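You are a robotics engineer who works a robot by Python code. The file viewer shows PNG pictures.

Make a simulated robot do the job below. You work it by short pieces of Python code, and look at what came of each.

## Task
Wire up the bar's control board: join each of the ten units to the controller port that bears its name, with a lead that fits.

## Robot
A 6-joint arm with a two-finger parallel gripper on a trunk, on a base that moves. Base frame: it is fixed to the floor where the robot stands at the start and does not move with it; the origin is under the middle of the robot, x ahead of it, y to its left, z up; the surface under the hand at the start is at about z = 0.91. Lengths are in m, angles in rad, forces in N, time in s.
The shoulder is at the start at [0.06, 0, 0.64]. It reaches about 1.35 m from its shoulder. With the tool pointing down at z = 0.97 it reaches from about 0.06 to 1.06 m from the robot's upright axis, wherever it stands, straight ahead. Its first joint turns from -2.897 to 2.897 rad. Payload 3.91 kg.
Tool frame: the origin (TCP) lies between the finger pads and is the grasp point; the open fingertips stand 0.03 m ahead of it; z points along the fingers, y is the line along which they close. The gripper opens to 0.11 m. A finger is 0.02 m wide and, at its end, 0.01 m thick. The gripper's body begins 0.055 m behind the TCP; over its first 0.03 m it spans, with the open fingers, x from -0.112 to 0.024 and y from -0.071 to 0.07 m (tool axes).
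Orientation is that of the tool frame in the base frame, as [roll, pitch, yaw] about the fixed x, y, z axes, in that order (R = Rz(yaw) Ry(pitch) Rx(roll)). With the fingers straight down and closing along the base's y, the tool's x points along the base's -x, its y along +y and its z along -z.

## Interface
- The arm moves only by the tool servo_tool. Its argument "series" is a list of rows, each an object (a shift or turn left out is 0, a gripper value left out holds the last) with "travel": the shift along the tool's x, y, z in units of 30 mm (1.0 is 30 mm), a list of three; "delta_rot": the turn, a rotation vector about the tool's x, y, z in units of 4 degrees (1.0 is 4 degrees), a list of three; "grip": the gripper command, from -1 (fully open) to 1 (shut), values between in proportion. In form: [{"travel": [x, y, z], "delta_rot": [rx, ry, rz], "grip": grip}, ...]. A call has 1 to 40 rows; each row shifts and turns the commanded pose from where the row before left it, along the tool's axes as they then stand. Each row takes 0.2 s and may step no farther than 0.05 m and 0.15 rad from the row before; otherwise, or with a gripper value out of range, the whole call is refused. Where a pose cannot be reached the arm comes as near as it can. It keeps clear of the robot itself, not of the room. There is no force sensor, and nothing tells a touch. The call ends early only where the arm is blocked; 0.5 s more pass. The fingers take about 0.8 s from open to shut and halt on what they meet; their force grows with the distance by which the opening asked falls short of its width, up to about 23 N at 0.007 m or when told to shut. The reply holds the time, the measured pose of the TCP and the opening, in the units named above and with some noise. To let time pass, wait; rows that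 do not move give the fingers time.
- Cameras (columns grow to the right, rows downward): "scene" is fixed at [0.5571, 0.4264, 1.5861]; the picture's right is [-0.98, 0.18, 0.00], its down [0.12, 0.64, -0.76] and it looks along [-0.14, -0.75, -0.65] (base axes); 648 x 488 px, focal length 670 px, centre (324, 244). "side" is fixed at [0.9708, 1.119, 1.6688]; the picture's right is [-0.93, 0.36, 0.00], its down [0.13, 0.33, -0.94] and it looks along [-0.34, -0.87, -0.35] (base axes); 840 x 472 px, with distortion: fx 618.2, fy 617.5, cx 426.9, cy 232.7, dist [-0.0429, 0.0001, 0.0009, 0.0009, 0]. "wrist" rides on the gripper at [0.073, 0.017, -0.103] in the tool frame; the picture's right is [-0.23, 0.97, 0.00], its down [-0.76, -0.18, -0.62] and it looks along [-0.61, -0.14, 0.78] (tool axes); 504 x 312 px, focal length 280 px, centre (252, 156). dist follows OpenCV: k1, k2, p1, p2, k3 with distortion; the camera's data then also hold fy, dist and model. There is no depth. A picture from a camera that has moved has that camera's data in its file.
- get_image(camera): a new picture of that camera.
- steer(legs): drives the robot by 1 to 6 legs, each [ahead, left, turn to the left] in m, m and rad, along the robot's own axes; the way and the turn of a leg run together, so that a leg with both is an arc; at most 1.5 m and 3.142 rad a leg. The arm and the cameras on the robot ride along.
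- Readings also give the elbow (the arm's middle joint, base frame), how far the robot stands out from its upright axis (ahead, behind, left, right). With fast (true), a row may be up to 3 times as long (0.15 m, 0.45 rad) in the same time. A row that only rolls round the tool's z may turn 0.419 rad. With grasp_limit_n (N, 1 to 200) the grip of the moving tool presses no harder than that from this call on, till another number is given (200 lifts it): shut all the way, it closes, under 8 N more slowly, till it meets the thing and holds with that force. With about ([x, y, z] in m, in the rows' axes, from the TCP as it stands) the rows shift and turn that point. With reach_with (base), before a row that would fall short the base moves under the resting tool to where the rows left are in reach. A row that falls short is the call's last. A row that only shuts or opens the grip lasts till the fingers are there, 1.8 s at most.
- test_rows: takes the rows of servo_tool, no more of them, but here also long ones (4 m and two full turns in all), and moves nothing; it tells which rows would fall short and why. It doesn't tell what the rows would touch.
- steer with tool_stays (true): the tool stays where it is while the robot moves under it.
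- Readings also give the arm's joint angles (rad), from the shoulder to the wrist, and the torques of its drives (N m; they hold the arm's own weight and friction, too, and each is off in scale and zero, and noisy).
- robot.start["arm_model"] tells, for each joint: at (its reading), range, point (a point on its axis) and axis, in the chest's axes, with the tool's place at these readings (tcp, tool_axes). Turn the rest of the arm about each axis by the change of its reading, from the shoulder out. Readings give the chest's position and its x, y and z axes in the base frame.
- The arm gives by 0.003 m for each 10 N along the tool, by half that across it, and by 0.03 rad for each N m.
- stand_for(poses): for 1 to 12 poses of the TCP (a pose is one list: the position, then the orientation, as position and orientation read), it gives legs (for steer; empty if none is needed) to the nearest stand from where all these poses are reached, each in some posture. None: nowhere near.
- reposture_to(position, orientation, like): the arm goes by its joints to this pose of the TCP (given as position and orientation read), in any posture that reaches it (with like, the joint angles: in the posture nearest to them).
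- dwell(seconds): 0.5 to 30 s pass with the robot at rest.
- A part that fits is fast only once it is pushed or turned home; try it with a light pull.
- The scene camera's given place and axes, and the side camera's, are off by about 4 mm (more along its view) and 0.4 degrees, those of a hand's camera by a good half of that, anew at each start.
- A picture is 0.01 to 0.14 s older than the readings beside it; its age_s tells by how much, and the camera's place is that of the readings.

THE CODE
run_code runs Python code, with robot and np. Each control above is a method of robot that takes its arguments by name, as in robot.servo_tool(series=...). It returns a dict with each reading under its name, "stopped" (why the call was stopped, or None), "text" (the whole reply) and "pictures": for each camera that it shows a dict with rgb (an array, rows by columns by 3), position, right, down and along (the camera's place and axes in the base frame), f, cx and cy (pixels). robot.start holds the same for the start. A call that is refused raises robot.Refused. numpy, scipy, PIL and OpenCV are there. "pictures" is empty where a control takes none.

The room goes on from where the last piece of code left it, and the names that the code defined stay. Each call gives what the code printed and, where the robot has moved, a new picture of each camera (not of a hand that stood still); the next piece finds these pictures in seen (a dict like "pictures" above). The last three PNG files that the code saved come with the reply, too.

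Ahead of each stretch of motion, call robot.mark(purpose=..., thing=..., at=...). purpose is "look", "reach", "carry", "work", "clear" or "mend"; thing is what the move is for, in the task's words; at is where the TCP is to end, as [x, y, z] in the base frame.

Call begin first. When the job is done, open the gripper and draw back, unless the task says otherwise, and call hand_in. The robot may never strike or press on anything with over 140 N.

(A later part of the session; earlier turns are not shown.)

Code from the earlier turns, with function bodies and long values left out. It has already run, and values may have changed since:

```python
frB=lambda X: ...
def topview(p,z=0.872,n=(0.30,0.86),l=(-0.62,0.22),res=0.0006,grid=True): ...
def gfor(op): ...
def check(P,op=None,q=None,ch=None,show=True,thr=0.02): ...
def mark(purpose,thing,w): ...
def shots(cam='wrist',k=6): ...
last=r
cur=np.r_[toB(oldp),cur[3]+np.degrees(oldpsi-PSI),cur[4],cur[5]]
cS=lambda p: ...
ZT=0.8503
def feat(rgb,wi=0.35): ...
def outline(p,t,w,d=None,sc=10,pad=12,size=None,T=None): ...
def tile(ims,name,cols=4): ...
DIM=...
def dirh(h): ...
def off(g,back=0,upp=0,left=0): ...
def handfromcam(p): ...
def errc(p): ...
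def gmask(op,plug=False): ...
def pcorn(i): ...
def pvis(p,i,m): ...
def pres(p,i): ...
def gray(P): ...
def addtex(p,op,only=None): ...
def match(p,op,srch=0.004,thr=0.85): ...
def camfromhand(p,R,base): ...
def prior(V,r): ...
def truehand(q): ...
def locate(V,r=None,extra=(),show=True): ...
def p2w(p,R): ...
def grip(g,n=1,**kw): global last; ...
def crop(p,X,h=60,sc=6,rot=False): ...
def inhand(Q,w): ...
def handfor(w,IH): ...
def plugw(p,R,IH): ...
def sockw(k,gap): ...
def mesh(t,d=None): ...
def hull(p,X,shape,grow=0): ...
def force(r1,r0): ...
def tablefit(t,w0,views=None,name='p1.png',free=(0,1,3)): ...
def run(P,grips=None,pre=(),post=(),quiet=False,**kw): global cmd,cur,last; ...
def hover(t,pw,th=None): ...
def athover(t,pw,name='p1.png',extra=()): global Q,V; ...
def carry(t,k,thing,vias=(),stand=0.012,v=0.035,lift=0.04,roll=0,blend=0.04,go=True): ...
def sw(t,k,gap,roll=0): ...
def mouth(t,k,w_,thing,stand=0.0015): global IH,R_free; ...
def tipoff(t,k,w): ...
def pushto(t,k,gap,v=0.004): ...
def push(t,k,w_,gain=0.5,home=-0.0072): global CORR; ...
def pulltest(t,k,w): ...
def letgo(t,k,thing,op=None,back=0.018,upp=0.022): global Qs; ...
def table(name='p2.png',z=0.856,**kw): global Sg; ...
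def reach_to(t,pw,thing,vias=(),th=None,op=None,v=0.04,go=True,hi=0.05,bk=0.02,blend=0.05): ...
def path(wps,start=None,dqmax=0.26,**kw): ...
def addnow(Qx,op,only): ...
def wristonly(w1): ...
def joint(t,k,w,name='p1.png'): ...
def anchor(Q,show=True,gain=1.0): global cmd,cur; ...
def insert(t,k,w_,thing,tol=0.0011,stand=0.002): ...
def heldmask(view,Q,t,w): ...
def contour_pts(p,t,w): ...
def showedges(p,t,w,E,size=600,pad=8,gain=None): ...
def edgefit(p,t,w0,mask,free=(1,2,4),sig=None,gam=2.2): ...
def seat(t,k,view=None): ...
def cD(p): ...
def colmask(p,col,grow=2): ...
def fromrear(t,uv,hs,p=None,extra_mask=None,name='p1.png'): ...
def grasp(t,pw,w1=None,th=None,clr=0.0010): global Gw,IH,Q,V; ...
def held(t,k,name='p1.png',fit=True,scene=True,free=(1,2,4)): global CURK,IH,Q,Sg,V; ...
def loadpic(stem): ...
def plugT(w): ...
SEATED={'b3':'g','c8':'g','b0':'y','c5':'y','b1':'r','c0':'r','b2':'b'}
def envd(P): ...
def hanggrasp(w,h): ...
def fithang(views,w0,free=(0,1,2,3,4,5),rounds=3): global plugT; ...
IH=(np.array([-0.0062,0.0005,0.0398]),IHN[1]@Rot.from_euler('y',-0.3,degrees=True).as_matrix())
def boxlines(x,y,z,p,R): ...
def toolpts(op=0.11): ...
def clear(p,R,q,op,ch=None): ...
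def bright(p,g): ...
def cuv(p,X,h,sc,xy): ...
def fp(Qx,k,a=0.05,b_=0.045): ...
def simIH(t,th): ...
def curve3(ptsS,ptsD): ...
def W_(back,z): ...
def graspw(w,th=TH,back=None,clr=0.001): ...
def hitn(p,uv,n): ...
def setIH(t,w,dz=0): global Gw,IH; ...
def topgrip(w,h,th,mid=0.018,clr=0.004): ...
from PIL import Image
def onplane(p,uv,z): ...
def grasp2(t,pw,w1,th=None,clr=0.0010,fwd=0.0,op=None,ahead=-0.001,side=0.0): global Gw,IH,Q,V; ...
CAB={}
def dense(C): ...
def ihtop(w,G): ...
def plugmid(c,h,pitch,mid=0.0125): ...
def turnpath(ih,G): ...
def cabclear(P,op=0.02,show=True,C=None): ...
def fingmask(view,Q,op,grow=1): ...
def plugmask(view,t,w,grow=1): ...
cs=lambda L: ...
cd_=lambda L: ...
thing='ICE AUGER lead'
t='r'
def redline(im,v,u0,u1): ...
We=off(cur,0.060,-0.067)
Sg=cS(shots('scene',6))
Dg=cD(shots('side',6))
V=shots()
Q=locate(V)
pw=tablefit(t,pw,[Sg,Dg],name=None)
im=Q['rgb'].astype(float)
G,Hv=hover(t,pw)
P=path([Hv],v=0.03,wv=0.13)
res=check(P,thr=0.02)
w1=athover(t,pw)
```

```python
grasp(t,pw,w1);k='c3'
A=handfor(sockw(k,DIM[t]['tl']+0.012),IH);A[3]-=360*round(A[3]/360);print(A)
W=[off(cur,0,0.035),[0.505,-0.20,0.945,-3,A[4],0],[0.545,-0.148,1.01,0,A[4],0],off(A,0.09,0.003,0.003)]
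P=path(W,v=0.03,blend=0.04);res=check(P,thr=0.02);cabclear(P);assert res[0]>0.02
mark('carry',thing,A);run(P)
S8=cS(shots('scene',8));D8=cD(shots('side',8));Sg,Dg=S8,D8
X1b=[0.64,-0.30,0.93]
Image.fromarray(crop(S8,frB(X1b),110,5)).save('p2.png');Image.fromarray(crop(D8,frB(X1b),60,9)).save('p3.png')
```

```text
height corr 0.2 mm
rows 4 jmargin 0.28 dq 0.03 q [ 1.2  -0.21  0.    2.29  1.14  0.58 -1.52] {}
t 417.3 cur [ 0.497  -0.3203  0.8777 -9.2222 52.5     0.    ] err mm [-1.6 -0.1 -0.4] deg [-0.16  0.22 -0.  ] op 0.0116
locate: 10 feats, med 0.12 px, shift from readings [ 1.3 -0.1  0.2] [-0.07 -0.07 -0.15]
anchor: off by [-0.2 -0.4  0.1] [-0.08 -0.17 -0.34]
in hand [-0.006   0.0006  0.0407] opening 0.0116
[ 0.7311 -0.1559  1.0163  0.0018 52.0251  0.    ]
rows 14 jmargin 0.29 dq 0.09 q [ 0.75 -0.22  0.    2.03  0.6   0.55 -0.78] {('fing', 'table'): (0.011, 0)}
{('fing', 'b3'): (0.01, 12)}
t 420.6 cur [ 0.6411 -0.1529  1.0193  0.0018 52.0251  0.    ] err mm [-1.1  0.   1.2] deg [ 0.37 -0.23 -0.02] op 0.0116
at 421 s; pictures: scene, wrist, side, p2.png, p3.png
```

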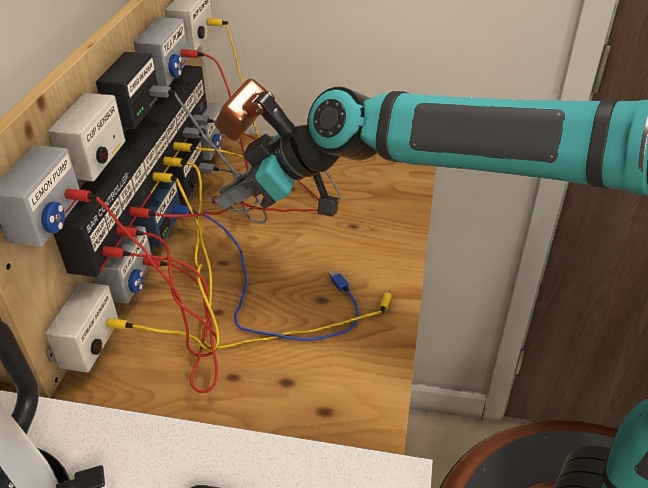

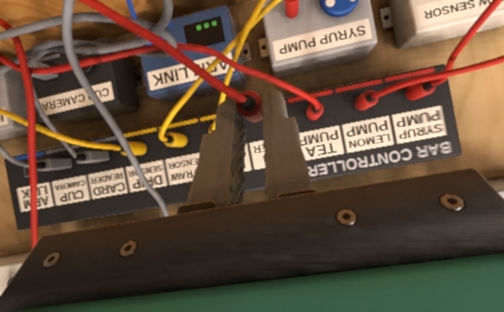

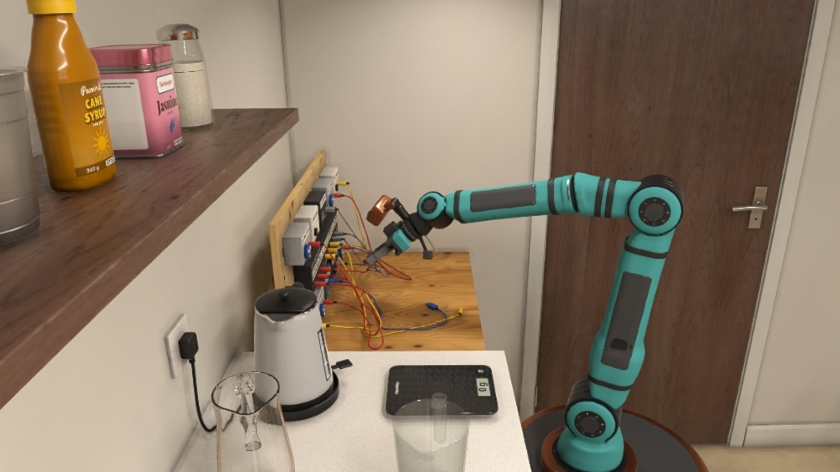

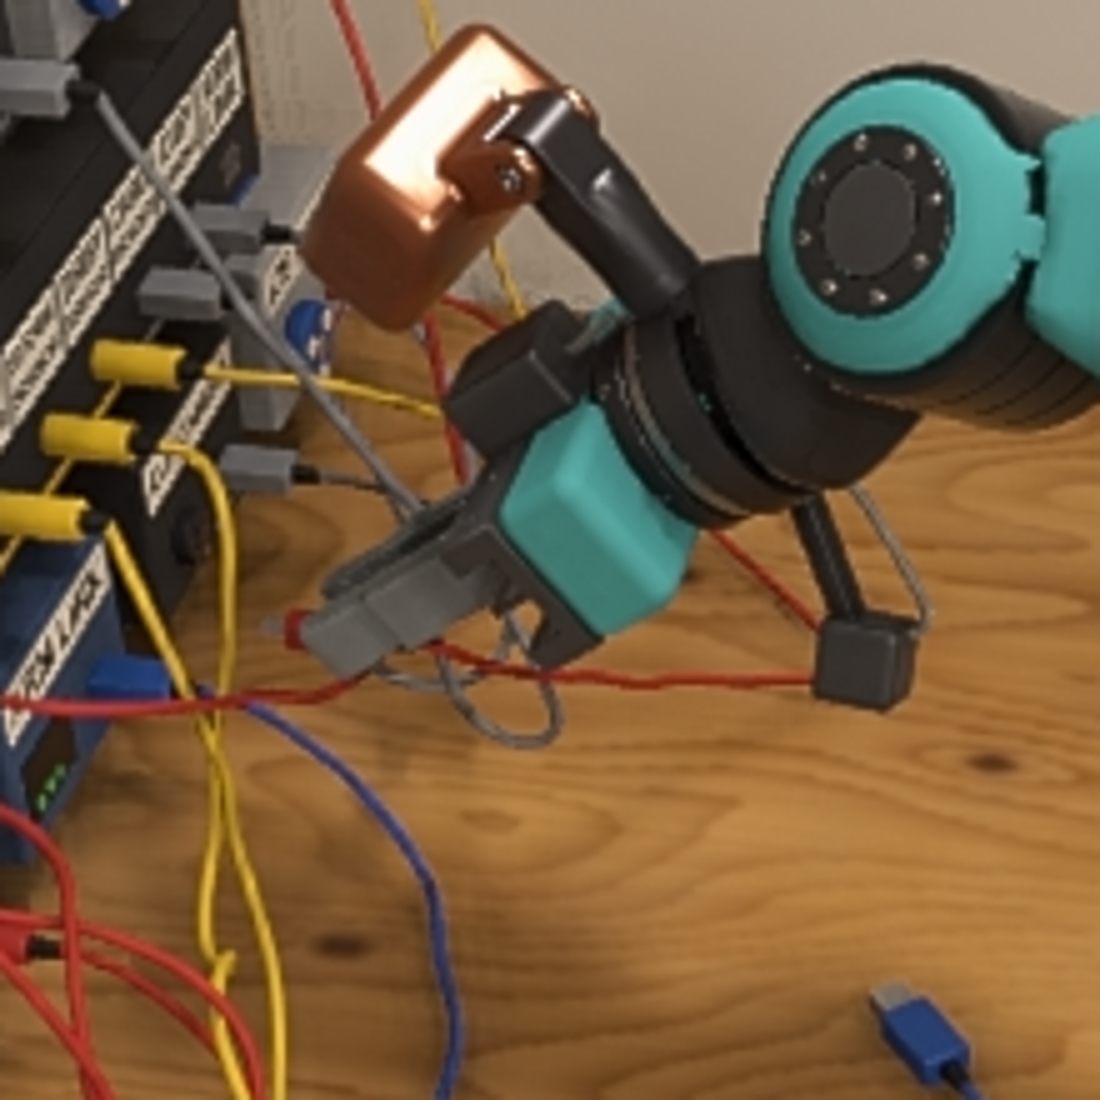

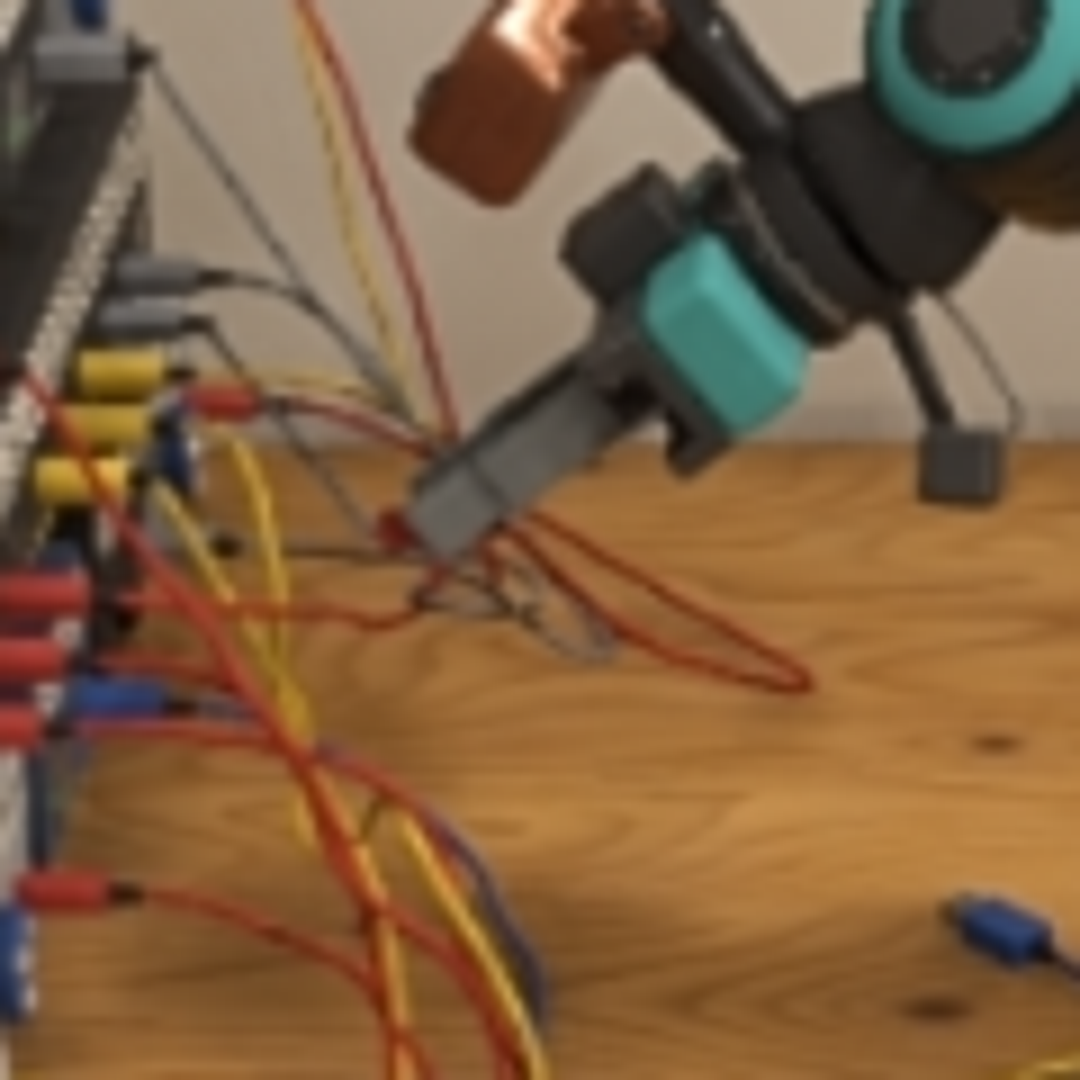

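```python
P=path([off(A,0.03,0.001,0.001),A],v=0.025,blend=0.02);res=check(P,thr=0.012);run(P)
w_=held(t,k)
Dg=cD(shots('side',6));Image.fromarray(crop(Dg,frB(X1b),60,9)).save('p3.png')
```

```text
rows 6 jmargin 0.55 dq 0.04 q [ 0.7  -0.07  0.    1.9   0.55  0.5  -0.71] {}
t 422.4 cur [ 0.7311 -0.1559  1.0163  0.0018 52.0251  0.    ] err mm [-1.4 -0.6  1.5] deg [ 0.37 -0.29 -0.02] op 0.0116
locate: 17 feats, med 0.28 px, shift from readings [-0.3 -0.2 -1.1] [-0.04 -0.06 -0.04]
shading fit [ 0.   -0.3   0.91  0.    0.48  0.  ] cost 1.60
edge fit    [0.   0.02 0.93 0.   0.93 0.  ] {'front': 9, 'rear': 3, 'rel': 12} 0.22
edge fit    [0.   0.21 0.84 0.   0.22 0.  ] {'front': 8, 'rear': 4, 'rel': 16} 0.53
gap of body 22.1 mm; tip off socket l,z [-1.11  2.11] yaw,pitch,roll [-0.15  0.85  0.33] | hand-cmd [-1.2 -1.1  0.9]
at 422 s; pictures: scene, wrist, side, p1.png, p3.png
```

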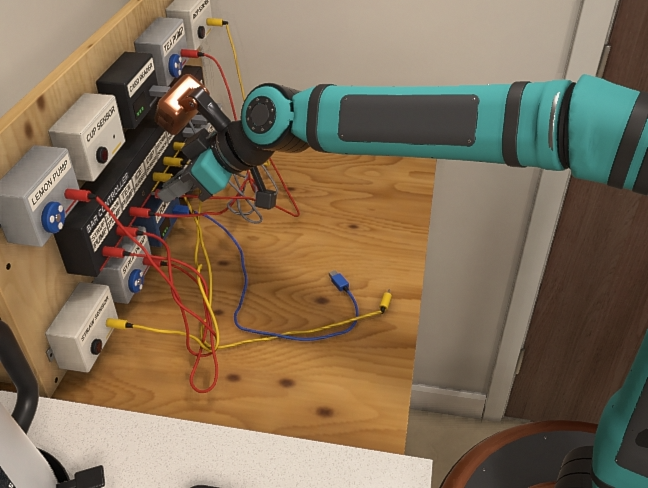

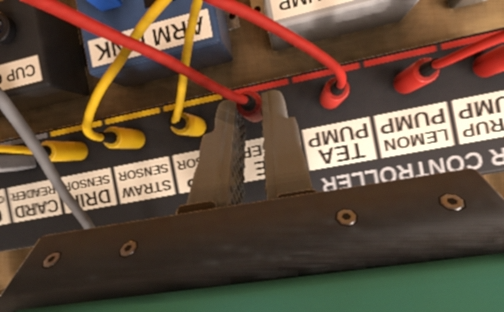

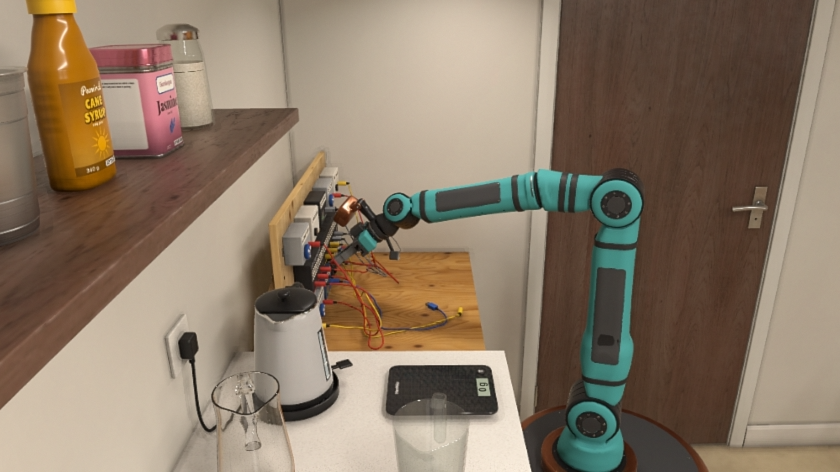

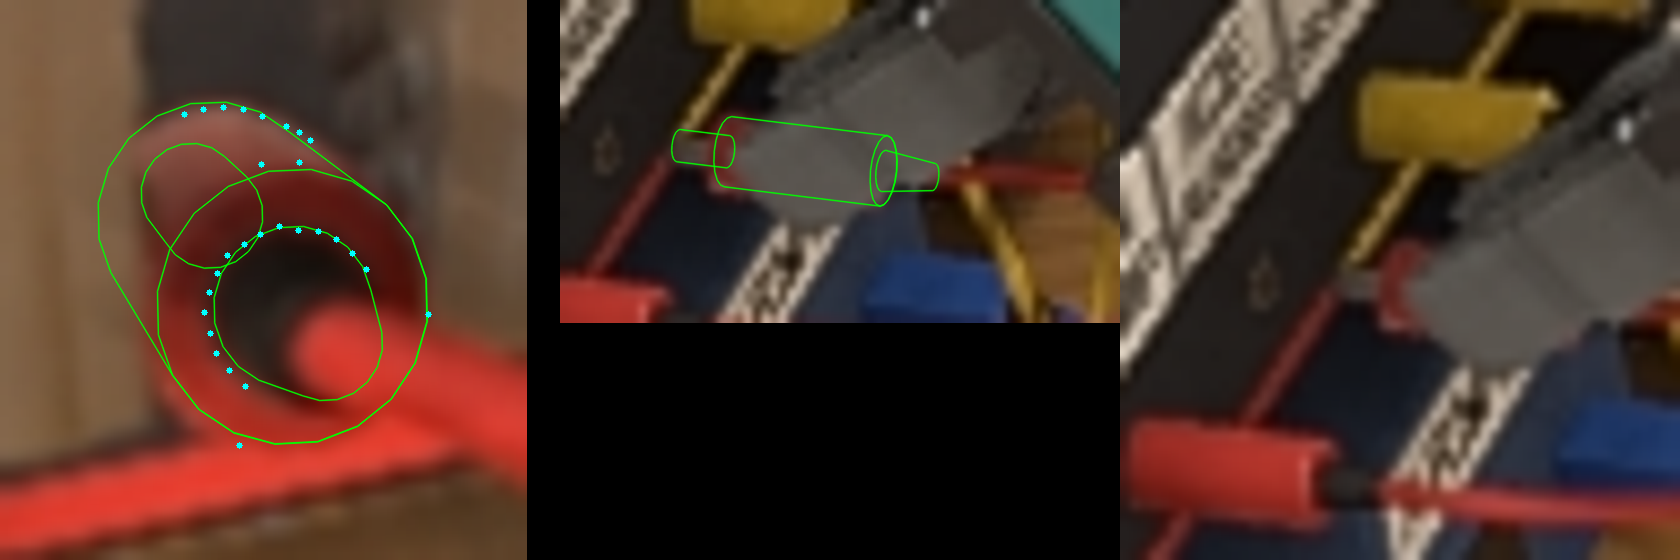

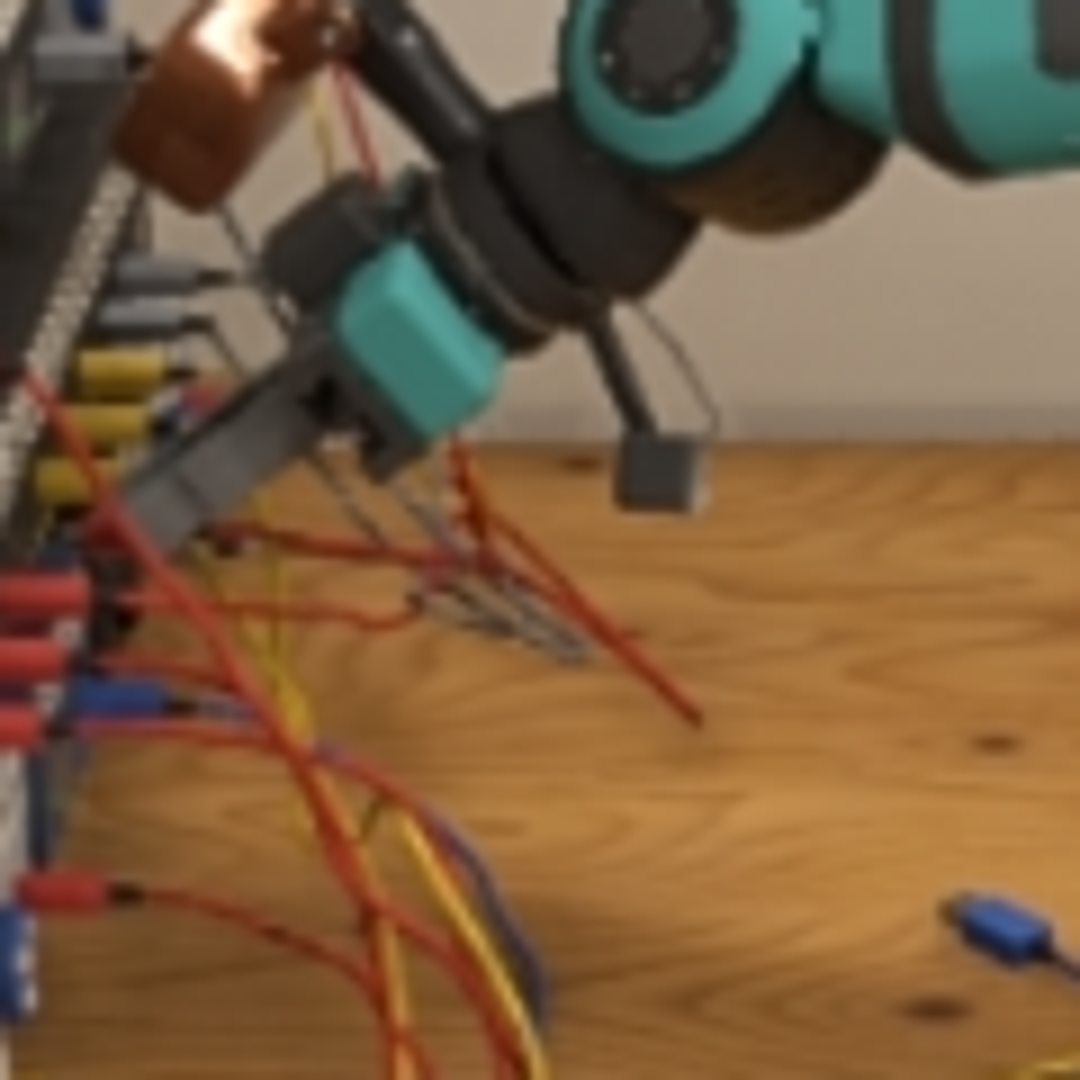

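```python
w_[2]-=0.00035;w_[4]-=0.5
w_=insert(t,k,w_,thing)
```

```text
rows 4 jmargin 0.67 dq 0.01 q [ 0.69 -0.06  0.    1.88  0.55  0.5  -0.7 ] {}
t 423.5 cur [ 0.7411 -0.1559  1.0158  0.0019 52.0478  0.    ] err mm [-0.7  0.8 -0.9] deg [ 0.31  0.31 -0.22] op 0.0116
locate: 16 feats, med 0.22 px, shift from readings [-0.7 -0.8 -0. ] [ 0.01  0.02 -0.04]
gap of body 11.8 mm; tip off socket l,z [-0.18 -0.83] yaw,pitch,roll [-0.12 -0.3   0.3 ] | hand-cmd [-0.7 -0.2 -0.6]
  pushed to 0.0024999999999999996 force [ 9.4 -0.2  2.5]
locate: 11 feats, med 0.29 px, shift from readings [ 0.1 -1.  -0.2] [ 0.02  0.02 -0.04]
gap of body 5.8 mm; tip off socket l,z [-0.13 -0.47] yaw,pitch,roll [-0.04 -0.89  0.26] | hand-cmd [-3.  -0.3 -0.2]
  pushed to -0.0072 force [22.3 -1.1  3. ]
locate: 13 feats, med 0.21 px, shift from readings [-0.6  0.6 -0.3] [ 0.02 -0.   -0.03]
gap of body 0.7 mm; tip off socket l,z [ 0.06 -0.26] yaw,pitch,roll [ 0.01 -1.09  0.14] | hand-cmd [-7.5 -0.1  0.2]
at 426 s; pictures: scene, wrist, side, p1.png
```

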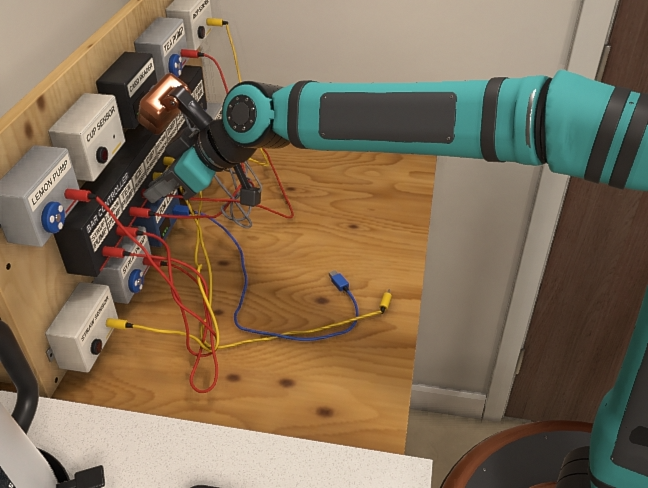

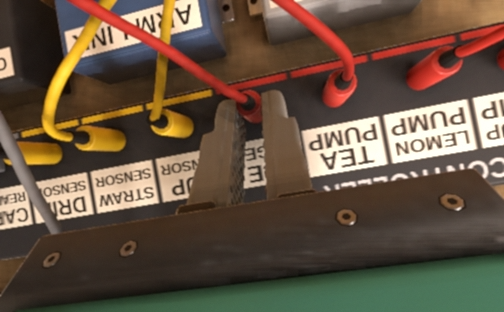

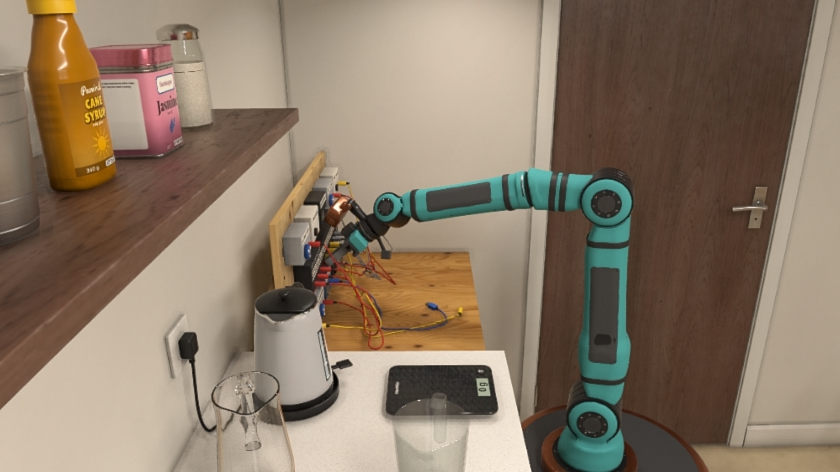

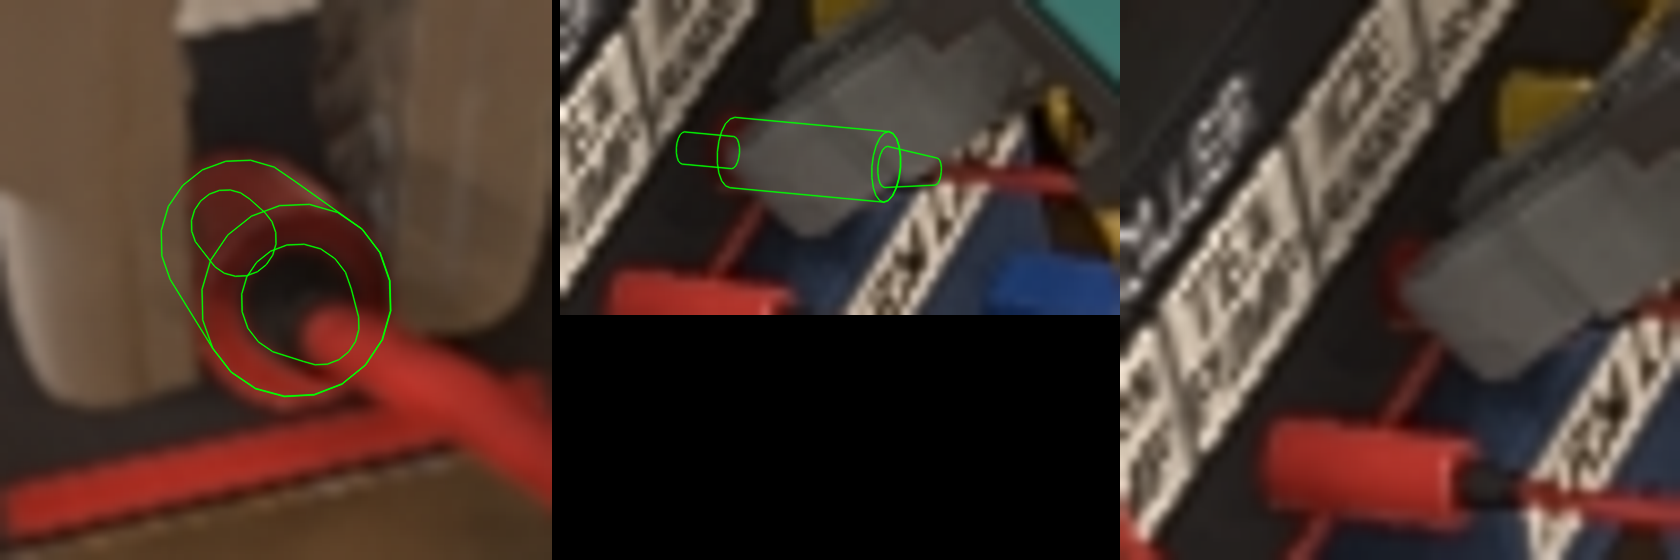

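```python
if pulltest(t,k,w_):
    letgo(t,k,thing,0.021,back=0.035,upp=0.03);SEATED[k]=t;CURK=None
table()
```

```text
pull: force [-3.6 -0.2 -0.6]
locate: 13 feats, med 0.25 px, shift from readings [-0.6 -0.6 -0.2] [ 0.07  0.01 -0.08]
gap of body 0.7 mm; tip off socket l,z [ 0.1  -0.16] yaw,pitch,roll [-0.09 -0.1   0.01] | hand-cmd [ 1.5  0.2 -0.1]
  came out by 0.01 mm
locate: 21 feats, med 0.27 px, shift from readings [-0.8  0.2 -1.7] [-0.31 -0.03  0.01]
seated plug off [0.   0.44 0.41 1.32 2.19 0.  ] cost 3.40
at 429 s; pictures: scene, wrist, side, p0.png, p1.png, p2.png
```

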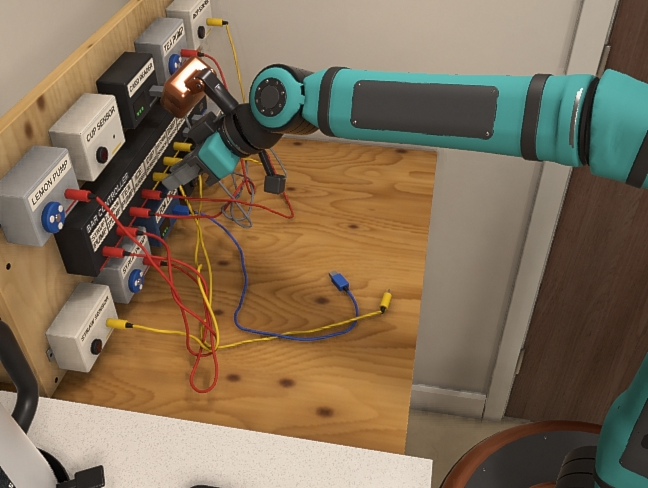

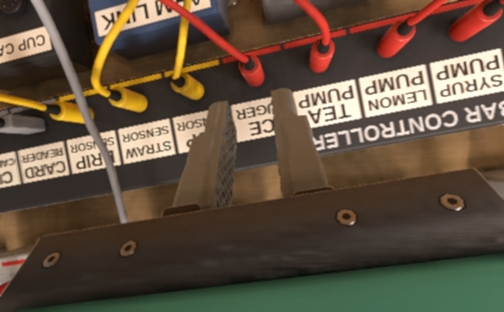

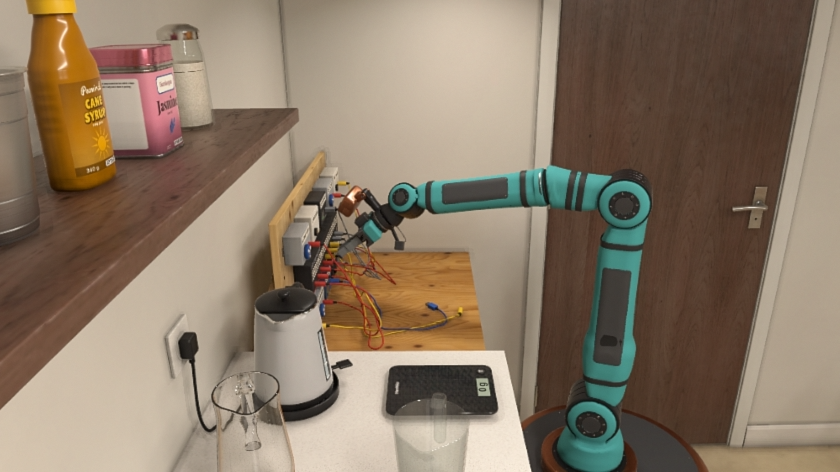

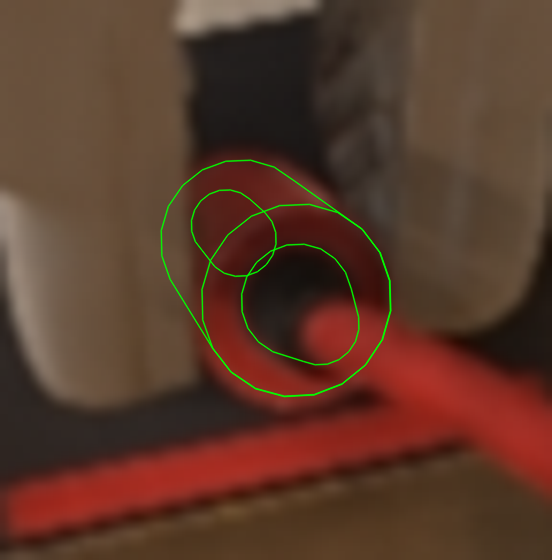

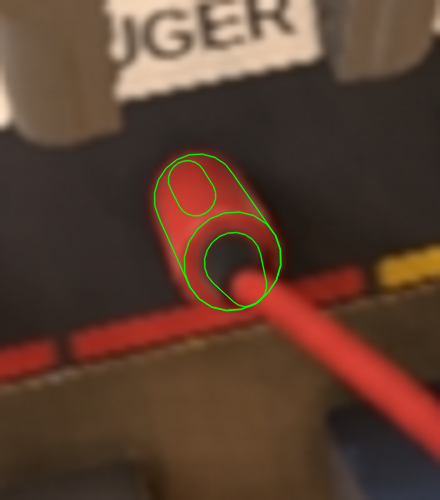

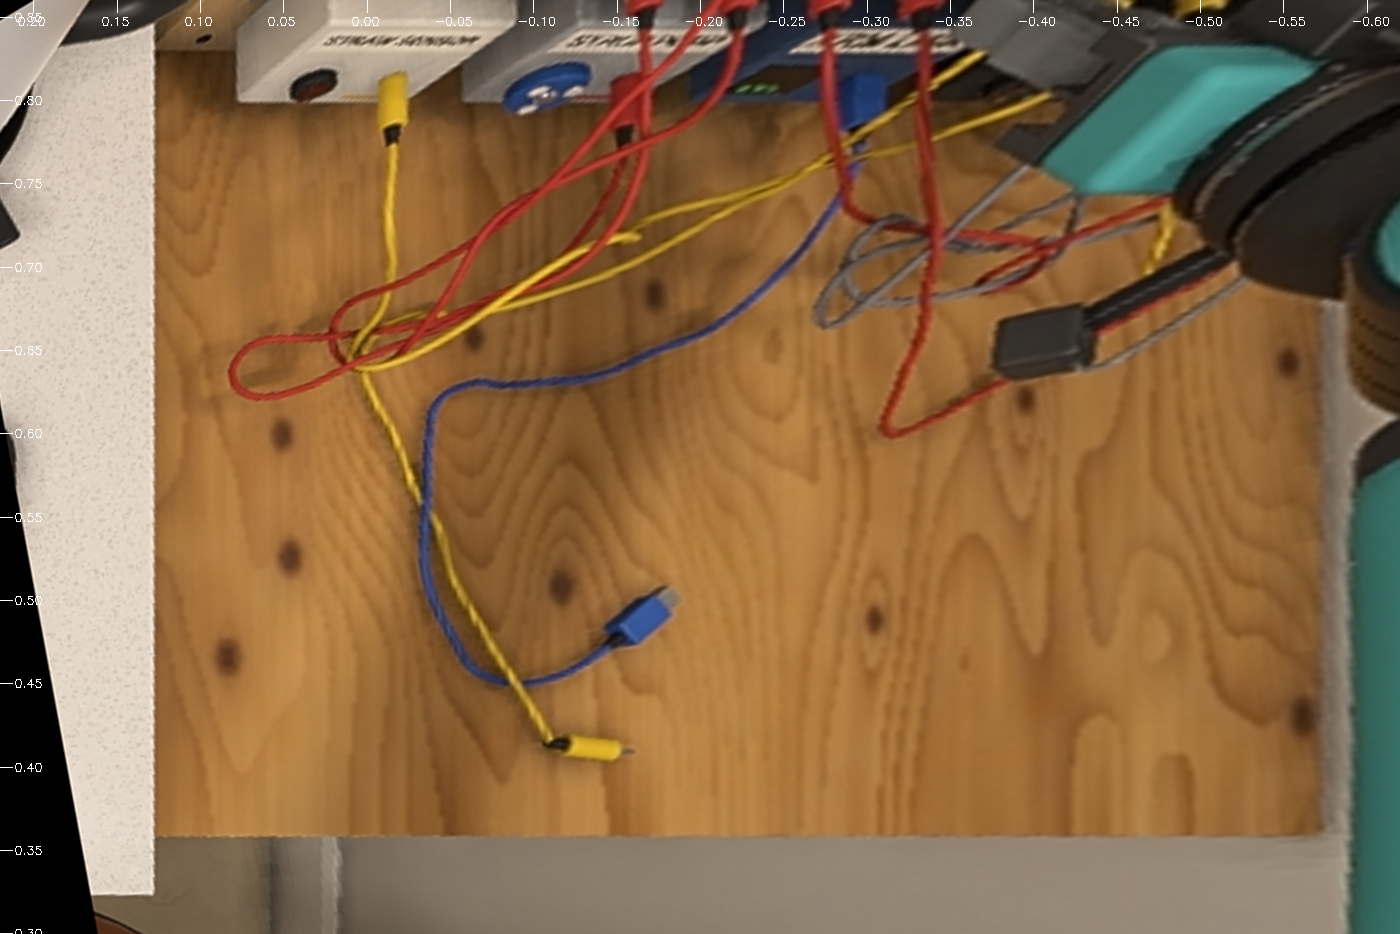

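```python
S8=cS(shots('scene',12));D8=cD(shots('side',10));Sg,Dg=S8,D8
Image.fromarray(crop(S8,frB([0.51,-0.07,0.853]),85,7)).save('p1.png')
Image.fromarray(crop(S8,frB([0.66,-0.01,0.88]),55,10)).save('p2.png')
pJ=tablefit('b',[0.494,-0.174,-50],[S8,D8],name=None);pG=tablefit('y',[0.41,-0.147,-95],[S8,D8],name=None)
a=topview(S8,z=0.853,n=(0.36,0.70),l=(-0.36,0.08),res=0.0004)
Image.fromarray(a).save('p3.png') if isinstance(a,np.ndarray) else a.save('p3.png')
```

```text
plug b [  0.4964  -0.1716   0.8563 -49.7316   0.       0.    ] cost 2.60
plug y [  0.4102  -0.1452   0.8563 -96.475    0.       0.    ] cost 2.64
at 429 s; pictures: p1.png, p2.png, p3.png
```

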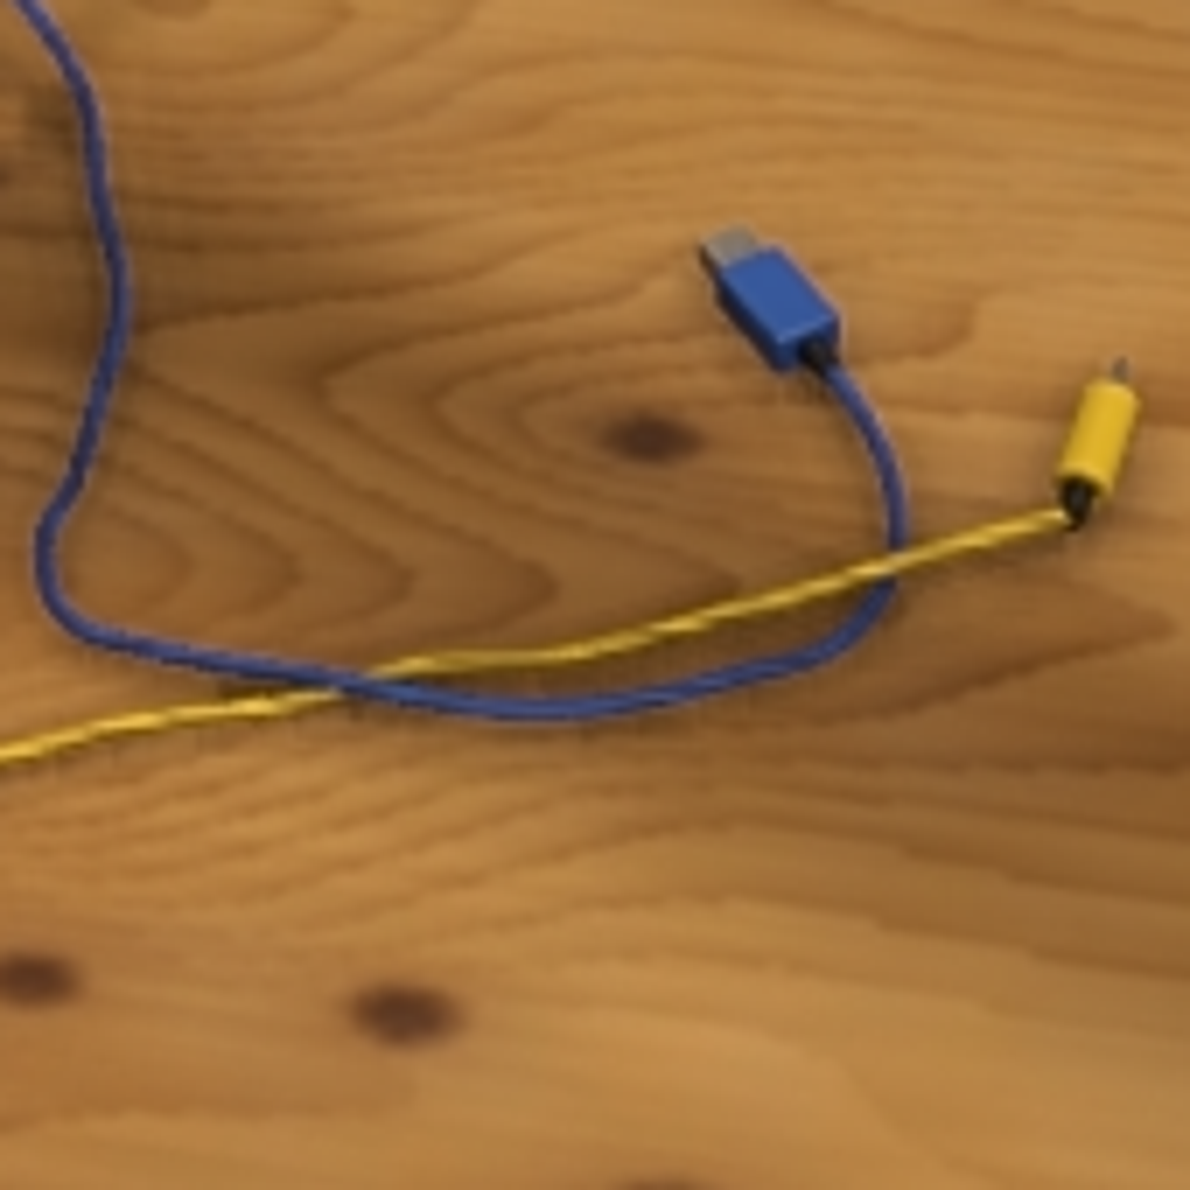

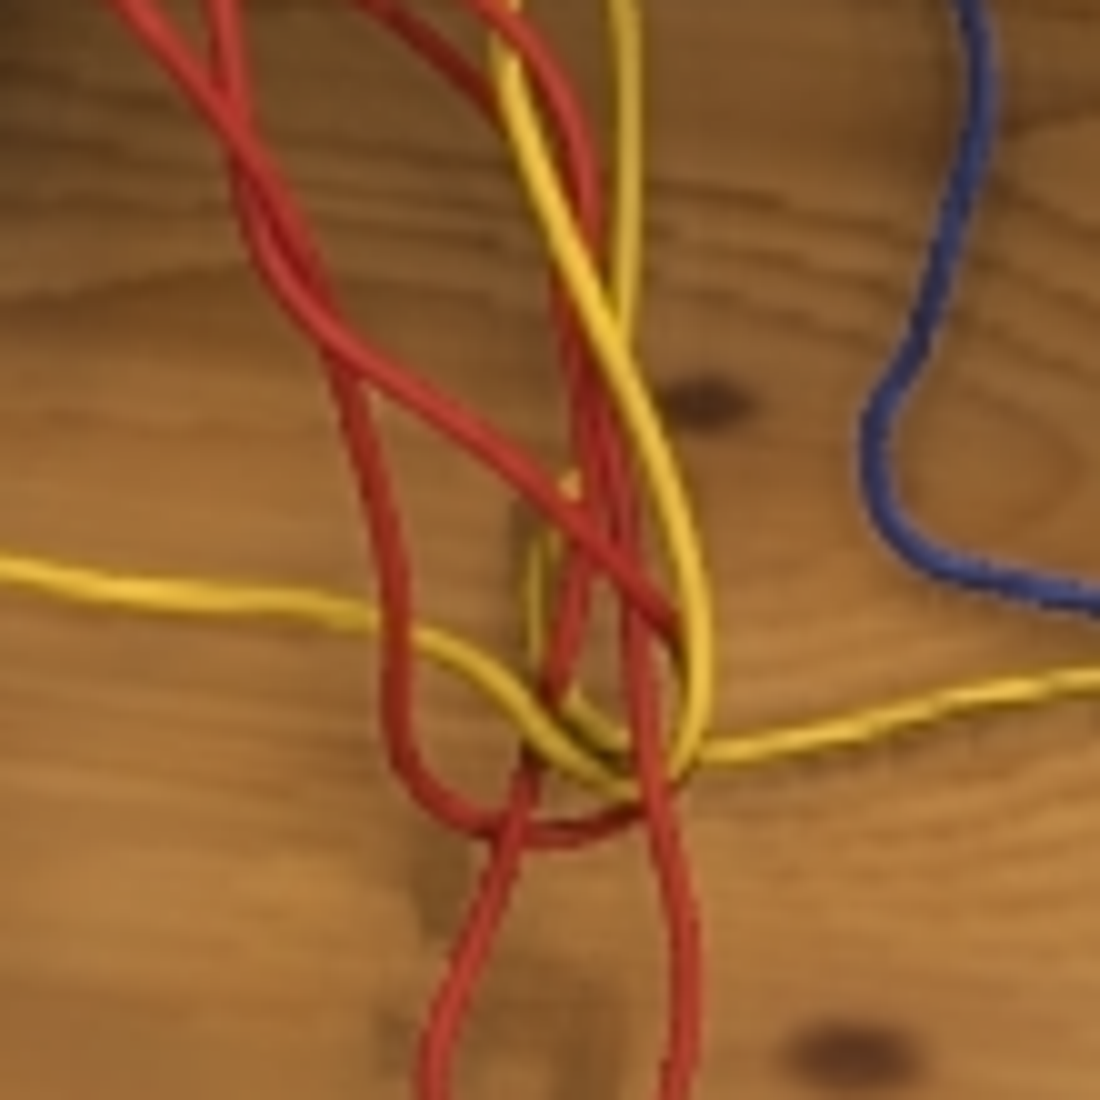

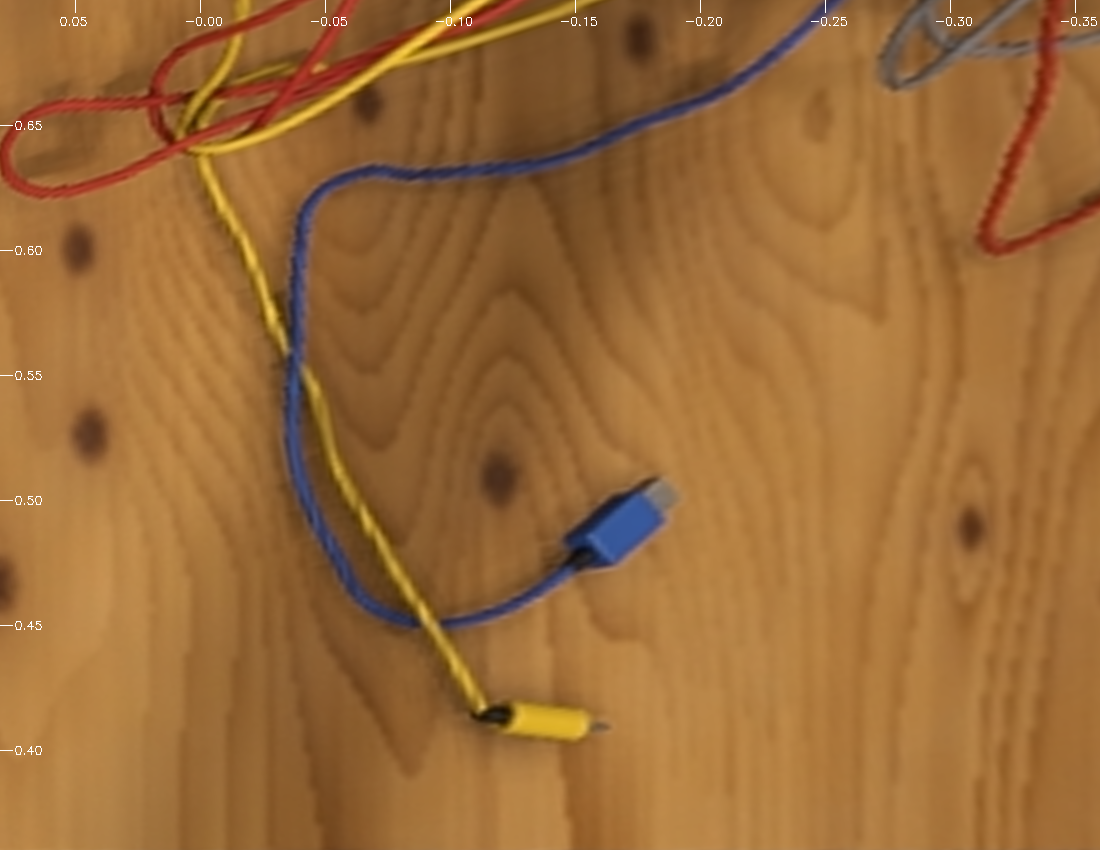

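```python
t='y';TH=22;thing='yellow plug of the CUP SENSOR lead';pw=pG.copy()
CAB['t2']=np.array([[0.753,-0.248,1.117],[0.70,-0.23,1.03],[0.65,-0.21,0.96],[0.62,-0.2,0.92]]);CAB['c3']=np.array([[0.752,-0.155,0.996],[0.66,-0.23,0.96],[0.60,-0.315,0.855]])
vias=[[0.58,-0.15,1.06,-25,42,0]]
P=reach_to(t,pw,thing,vias=vias,go=False);cabclear(P)
reach_to(t,pw,thing,vias=vias,op=0.022)
w1=athover(t,pw)
```

```text
rows 19 jmargin 0.33 dq 0.23 q [ 0.52 -0.36  0.    2.24 -0.4   1.27  1.65] {}
{('fing', 'c3'): (0.035, 0)}
rows 19 jmargin 0.33 dq 0.23 q [ 0.52 -0.36  0.    2.24 -0.4   1.27  1.65] {}
t 434.1 cur [  0.4139  -0.1124   0.9009 -96.475   22.       0.    ] err mm [-1.  -1.1  0.3] deg [-0.13  0.37  0.33] op 0.0215
locate: no features
wrist fit: along 0.9 left -0.4 mm, heading -98.1 (-1.6) cost 5.13 | hand-cmd [-1.3 -0.9  0.5]
at 434 s; pictures: scene, wrist, side, p1.png
```

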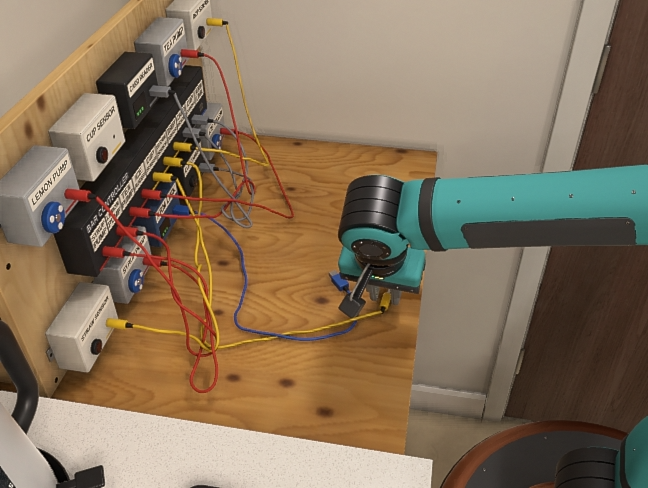

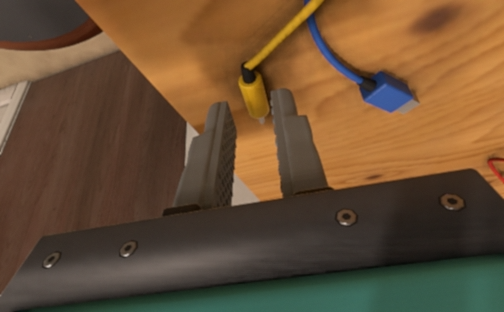

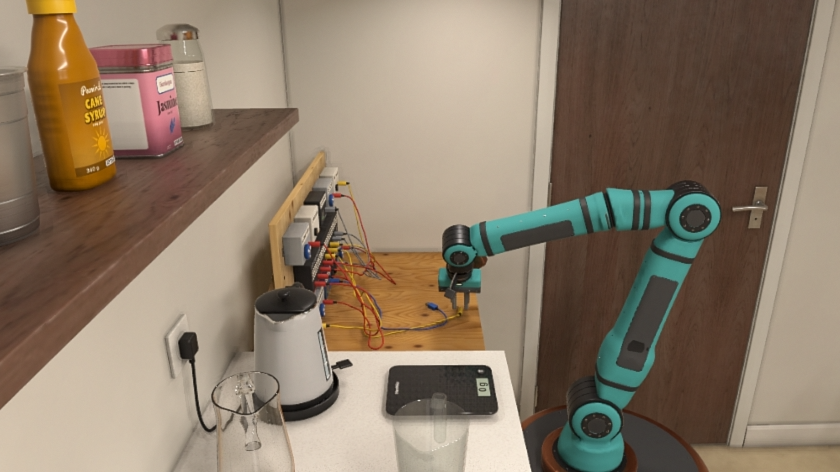

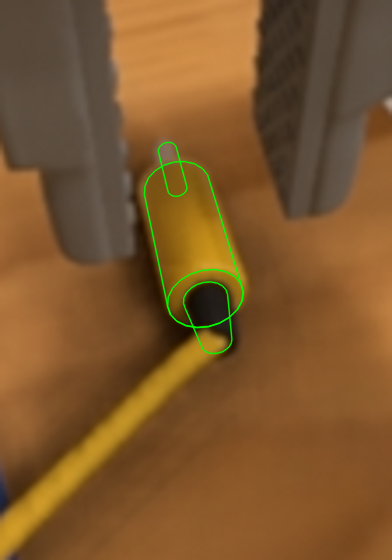

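```python
grasp(t,pw,w1);Gg=cur.copy()
E=np.r_[0.540,-0.222,Gg[2]+0.0008,-100,TH,0]
W=[off(cur,0,0.045),[0.475,-0.180,Gg[2]+0.055,-98,TH,0],off(E,0,0.03),E]
P=path(W,v=0.025,blend=0.03);res=check(P,thr=0.002);cabclear(P);assert res[0]>0.02
mark('carry',thing,E);run(P)
V=shots();Q=locate(V);table()
```

```text
height corr 0.0 mm
rows 4 jmargin 0.31 dq 0.01 q [ 0.54 -0.34  0.    2.26 -0.41  1.24  1.67] {}
t 435.8 cur [  0.4133  -0.1204   0.8829 -97.615   22.       0.    ] err mm [0.9 0.8 0.1] deg [ 0.16 -0.11 -0.3 ] op 0.0112
locate: no features
in hand [-0.0137  0.0006  0.0329] opening 0.0112
rows 12 jmargin 0.32 dq 0.04 q [ 0.69 -0.08  0.    2.03 -0.42  1.16  1.59] {('fing', 'table'): (0.0018, 11)}
{('body', 'c7'): (0.007, 11), ('body', 't2'): (0.02, 11), ('body', 'b3'): (0.027, 11)}
t 439.3 cur [   0.54     -0.222     0.8837 -100.       22.        0.    ] err mm [ 1.7  0.2 -0.4] deg [-0.02 -0.08 -0.04] op 0.0112
locate: no features
at 439 s; pictures: scene, wrist, side, p2.png
```

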